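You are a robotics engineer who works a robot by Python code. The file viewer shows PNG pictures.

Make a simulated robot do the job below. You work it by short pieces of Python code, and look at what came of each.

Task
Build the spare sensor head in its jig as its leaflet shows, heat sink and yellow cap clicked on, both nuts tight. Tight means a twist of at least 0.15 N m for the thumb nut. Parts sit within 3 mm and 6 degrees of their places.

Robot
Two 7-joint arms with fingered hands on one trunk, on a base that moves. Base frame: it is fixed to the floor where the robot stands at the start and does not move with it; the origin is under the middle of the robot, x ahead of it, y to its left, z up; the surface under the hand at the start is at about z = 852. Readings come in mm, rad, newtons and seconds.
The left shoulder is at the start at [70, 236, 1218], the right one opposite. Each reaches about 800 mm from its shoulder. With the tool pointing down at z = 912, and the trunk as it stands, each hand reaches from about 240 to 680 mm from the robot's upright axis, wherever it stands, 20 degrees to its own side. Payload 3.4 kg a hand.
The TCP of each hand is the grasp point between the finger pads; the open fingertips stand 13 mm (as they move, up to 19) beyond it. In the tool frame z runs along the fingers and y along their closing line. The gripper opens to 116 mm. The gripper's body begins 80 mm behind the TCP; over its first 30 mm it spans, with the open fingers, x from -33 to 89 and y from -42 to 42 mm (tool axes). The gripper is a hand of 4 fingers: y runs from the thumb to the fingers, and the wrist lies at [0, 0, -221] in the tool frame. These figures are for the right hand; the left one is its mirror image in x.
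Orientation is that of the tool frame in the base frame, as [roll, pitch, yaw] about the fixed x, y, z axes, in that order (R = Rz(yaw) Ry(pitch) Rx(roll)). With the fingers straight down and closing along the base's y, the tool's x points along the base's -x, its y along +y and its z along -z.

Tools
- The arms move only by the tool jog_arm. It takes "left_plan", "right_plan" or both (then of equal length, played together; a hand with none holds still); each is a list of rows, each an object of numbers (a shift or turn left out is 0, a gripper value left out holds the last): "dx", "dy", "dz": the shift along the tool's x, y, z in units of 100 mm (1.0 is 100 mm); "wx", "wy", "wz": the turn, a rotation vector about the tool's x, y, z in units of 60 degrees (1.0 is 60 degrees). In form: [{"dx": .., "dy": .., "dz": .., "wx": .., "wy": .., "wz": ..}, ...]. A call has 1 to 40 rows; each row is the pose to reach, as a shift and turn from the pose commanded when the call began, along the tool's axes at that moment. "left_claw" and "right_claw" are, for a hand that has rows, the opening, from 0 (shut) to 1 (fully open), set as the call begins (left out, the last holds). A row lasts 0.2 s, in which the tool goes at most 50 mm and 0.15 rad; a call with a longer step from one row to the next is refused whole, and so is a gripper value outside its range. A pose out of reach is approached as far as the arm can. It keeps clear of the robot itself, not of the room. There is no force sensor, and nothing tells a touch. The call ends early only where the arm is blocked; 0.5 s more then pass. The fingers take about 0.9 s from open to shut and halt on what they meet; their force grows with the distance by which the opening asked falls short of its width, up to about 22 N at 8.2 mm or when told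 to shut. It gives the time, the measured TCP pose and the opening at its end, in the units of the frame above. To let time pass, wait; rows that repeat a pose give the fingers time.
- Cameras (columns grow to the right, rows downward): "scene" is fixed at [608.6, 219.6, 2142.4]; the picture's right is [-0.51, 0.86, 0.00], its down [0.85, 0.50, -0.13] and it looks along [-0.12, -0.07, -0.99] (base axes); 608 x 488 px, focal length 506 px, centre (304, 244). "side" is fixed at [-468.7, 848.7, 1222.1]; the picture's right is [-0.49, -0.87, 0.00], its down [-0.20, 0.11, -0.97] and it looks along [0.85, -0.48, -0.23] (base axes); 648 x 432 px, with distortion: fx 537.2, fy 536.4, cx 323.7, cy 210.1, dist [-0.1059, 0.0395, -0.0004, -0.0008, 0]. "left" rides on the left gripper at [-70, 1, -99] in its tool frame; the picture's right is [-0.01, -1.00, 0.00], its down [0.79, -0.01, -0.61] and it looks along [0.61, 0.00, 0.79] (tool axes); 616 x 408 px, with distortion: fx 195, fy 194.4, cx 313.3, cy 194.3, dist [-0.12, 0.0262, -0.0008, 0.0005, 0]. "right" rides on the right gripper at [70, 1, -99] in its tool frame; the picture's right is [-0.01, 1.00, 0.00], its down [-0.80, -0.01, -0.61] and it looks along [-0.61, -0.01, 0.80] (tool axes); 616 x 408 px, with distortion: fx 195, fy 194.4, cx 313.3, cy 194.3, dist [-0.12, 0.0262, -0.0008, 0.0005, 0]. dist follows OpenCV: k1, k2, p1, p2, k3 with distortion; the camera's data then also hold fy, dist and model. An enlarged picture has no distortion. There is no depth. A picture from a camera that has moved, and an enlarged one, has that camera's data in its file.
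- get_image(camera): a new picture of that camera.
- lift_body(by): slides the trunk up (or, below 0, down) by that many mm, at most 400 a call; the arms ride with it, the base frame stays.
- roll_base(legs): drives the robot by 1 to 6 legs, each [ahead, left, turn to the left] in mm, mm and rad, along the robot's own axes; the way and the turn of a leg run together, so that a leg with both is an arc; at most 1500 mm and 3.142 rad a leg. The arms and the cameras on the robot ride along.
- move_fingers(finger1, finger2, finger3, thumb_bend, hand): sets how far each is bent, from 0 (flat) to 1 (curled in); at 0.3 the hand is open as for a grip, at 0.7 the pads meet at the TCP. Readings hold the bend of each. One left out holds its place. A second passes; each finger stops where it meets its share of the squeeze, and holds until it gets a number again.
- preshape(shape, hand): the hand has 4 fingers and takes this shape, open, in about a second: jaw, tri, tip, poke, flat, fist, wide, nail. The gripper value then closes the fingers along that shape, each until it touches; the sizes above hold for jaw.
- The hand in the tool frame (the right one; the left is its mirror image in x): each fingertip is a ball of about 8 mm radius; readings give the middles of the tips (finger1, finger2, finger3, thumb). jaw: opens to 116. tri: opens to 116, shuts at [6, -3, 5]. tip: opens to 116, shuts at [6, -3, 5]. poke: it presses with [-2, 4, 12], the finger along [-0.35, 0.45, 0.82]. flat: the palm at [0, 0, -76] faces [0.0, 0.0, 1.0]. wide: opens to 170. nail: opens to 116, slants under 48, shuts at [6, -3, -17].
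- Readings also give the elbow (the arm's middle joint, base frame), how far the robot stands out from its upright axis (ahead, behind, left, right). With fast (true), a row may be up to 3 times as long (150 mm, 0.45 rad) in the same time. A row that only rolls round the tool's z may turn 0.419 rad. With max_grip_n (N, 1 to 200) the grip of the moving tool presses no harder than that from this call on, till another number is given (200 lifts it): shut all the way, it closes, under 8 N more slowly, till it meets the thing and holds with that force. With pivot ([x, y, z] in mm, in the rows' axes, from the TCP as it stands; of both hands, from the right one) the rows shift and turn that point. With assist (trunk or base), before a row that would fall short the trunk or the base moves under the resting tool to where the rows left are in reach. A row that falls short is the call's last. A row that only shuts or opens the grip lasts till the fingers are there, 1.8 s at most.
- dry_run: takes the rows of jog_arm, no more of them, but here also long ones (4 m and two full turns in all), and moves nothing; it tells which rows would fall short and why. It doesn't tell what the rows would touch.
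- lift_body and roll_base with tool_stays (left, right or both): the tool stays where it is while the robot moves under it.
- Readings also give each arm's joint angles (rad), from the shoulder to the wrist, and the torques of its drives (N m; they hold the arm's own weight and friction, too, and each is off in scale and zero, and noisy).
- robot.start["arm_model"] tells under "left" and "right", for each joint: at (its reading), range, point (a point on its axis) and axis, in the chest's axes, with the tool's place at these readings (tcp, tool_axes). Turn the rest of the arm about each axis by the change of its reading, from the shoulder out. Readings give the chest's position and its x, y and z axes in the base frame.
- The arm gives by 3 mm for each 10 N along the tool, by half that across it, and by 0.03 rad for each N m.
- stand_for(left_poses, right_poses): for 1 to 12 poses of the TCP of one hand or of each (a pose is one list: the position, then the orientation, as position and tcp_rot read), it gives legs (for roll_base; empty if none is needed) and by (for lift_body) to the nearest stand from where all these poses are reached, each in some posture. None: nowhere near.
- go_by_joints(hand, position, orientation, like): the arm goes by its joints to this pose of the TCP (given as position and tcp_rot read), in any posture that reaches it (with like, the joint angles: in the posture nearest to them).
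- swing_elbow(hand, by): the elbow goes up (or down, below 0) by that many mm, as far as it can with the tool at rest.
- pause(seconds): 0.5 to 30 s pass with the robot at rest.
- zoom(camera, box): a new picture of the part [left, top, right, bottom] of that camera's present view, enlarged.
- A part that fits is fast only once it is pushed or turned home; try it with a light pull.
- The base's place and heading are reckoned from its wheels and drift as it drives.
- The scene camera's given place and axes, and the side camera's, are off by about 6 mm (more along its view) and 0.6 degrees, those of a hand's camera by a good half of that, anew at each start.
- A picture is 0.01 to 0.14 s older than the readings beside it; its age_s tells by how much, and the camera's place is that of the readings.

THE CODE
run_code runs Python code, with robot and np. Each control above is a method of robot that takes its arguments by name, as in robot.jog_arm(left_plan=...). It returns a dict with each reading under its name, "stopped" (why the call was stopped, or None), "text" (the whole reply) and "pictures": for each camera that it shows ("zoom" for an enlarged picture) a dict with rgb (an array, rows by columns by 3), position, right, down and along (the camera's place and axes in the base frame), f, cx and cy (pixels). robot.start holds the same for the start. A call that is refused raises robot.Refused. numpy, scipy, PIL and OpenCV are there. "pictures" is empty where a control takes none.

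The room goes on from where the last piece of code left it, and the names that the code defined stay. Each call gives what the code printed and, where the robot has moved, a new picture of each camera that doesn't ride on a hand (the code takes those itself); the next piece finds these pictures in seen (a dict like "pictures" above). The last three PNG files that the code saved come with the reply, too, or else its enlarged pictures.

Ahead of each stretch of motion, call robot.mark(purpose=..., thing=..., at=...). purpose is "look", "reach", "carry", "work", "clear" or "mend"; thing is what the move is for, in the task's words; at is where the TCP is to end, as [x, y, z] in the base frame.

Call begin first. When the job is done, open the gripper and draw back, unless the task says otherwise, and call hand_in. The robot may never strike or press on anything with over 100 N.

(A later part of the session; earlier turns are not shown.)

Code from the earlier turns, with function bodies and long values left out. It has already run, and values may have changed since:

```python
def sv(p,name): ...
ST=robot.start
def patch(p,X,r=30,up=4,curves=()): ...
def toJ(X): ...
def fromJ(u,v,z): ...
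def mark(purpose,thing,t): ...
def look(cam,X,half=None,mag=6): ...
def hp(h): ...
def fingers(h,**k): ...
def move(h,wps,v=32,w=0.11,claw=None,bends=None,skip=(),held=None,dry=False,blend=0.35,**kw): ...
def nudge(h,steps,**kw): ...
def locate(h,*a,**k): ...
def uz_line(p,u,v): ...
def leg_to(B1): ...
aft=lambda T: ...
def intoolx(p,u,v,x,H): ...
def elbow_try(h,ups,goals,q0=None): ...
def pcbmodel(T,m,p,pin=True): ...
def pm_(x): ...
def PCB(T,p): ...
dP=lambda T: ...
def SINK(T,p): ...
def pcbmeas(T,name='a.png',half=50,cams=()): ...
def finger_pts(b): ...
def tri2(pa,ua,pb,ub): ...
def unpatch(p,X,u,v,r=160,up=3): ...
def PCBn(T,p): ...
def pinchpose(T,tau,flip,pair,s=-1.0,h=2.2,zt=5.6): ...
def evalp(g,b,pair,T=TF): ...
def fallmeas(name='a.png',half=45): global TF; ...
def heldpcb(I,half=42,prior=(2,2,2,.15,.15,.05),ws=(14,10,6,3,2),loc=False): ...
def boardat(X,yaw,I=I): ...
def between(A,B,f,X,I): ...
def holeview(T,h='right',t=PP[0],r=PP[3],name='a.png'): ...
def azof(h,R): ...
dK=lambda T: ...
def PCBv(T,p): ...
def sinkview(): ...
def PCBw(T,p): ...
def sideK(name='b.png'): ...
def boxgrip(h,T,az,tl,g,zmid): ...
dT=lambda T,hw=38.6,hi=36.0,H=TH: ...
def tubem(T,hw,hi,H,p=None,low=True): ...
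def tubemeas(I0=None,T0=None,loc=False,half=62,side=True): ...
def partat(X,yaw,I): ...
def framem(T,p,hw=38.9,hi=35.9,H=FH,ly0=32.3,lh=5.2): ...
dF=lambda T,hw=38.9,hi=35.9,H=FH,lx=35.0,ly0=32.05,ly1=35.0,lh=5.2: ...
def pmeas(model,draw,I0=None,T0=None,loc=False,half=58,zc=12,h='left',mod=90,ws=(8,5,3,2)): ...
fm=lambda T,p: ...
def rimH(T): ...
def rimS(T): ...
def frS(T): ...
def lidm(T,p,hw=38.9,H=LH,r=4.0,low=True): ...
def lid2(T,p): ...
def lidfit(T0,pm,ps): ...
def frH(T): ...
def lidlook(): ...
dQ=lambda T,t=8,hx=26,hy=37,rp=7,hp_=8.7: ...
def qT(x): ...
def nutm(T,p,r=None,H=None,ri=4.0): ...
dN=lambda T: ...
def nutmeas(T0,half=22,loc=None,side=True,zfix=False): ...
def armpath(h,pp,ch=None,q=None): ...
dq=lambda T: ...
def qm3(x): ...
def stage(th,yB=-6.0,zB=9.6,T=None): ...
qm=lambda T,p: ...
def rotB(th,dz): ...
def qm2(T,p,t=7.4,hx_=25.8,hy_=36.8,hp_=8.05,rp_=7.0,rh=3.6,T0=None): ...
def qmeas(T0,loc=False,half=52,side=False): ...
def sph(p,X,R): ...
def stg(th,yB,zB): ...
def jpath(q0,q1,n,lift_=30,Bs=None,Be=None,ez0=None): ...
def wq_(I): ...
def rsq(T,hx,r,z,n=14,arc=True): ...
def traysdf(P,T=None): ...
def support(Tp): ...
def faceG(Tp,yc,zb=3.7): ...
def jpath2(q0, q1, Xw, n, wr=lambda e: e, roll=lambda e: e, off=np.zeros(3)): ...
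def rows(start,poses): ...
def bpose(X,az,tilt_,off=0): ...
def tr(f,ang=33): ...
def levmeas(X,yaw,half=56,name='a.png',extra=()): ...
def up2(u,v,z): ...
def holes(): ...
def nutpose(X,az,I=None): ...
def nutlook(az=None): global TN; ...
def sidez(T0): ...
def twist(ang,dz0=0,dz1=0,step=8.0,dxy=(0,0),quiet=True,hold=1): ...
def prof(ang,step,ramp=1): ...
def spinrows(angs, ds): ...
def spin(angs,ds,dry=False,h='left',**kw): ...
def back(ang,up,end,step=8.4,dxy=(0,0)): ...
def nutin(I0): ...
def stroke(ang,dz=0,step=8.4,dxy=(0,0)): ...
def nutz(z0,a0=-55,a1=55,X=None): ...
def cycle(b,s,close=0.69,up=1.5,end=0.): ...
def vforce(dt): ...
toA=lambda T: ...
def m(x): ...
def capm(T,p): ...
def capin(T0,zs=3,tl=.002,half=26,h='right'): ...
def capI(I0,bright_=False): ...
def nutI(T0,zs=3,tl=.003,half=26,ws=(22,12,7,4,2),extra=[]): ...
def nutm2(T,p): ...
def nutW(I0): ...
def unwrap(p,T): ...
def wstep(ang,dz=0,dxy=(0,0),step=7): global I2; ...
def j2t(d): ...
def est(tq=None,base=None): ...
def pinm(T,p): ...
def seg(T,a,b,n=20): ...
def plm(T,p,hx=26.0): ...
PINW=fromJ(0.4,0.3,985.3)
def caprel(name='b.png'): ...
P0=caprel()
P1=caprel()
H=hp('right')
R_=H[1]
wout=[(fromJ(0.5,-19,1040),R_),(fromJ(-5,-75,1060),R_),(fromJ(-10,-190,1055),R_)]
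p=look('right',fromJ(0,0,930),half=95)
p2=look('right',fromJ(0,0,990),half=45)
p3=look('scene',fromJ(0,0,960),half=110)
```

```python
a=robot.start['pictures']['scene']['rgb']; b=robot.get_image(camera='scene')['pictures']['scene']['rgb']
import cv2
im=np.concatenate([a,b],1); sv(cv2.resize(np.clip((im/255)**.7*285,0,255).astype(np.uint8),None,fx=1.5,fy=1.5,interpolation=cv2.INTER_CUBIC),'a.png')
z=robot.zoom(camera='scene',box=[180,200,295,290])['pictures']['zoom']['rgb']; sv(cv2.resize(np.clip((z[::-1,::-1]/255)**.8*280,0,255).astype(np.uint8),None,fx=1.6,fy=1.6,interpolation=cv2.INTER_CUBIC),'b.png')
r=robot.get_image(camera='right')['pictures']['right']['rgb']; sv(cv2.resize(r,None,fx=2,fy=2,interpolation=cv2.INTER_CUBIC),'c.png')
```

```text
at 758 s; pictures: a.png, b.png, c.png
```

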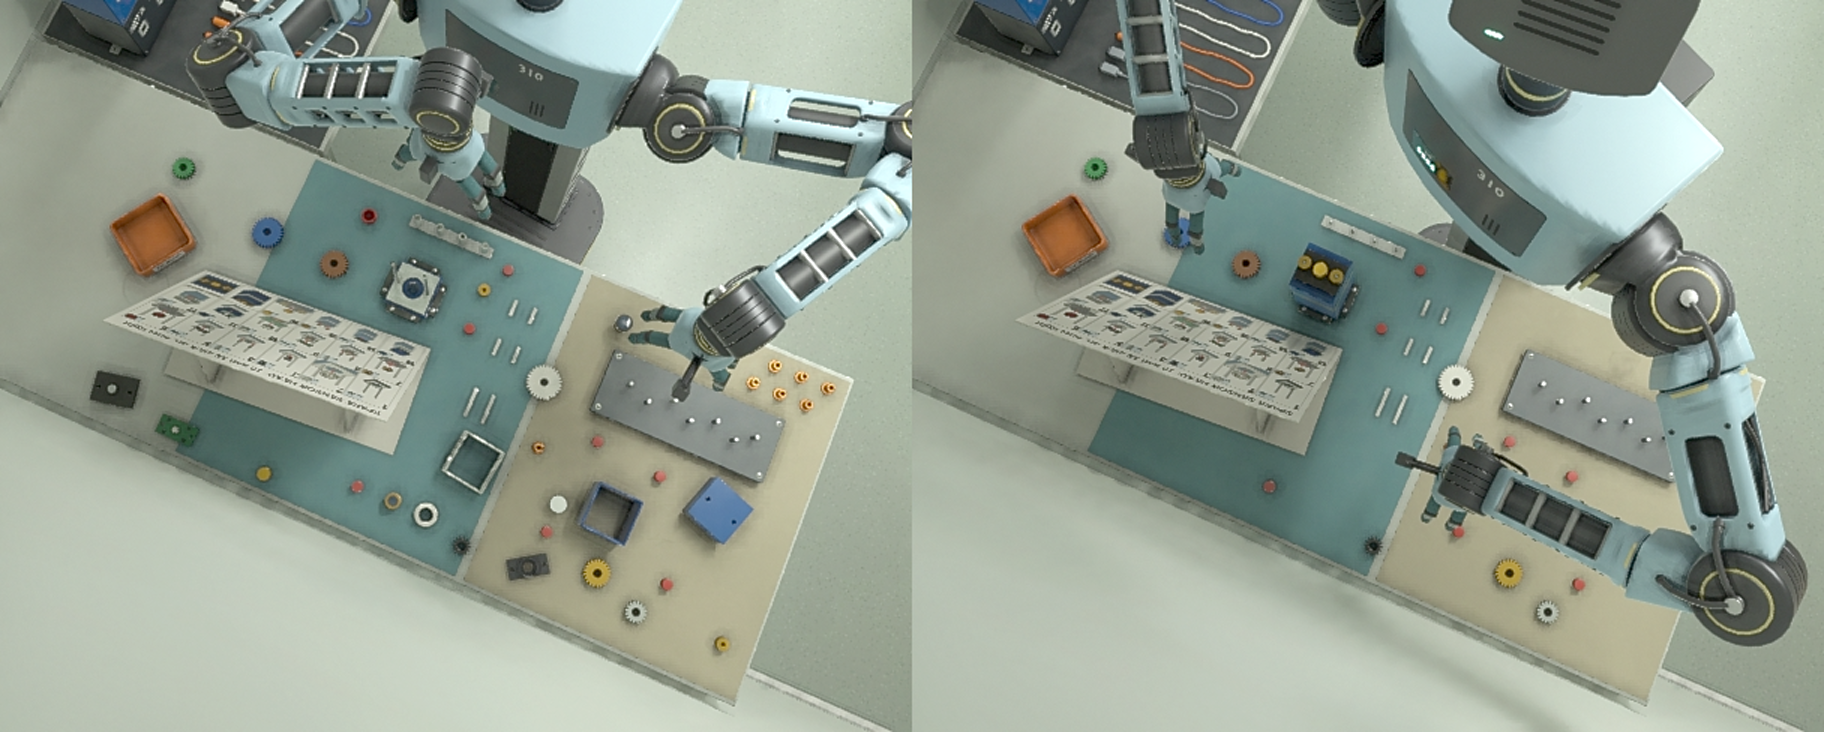

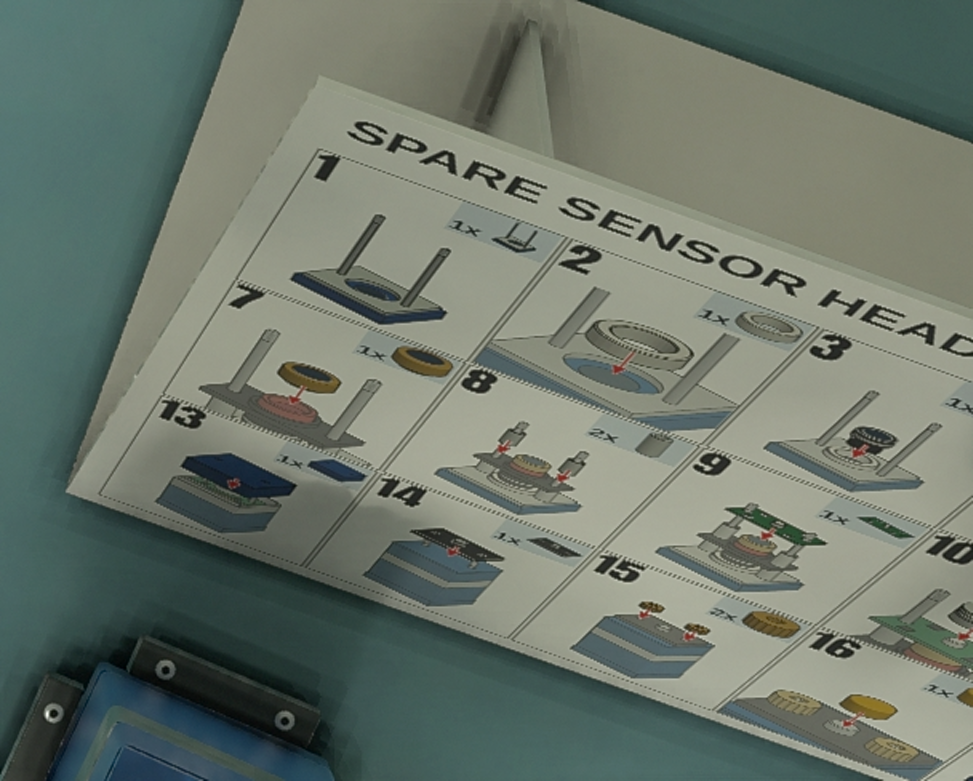

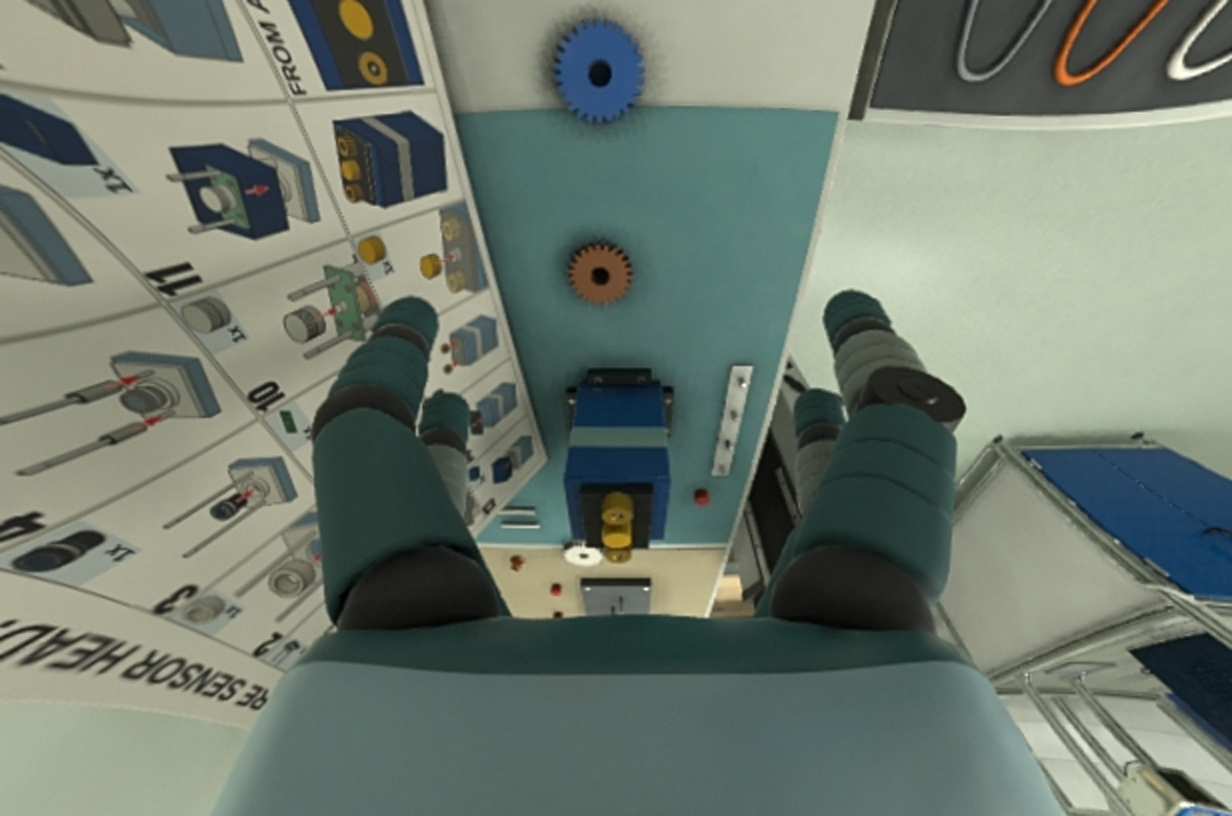

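Request:
hand_in()

```text
Handed in.
```

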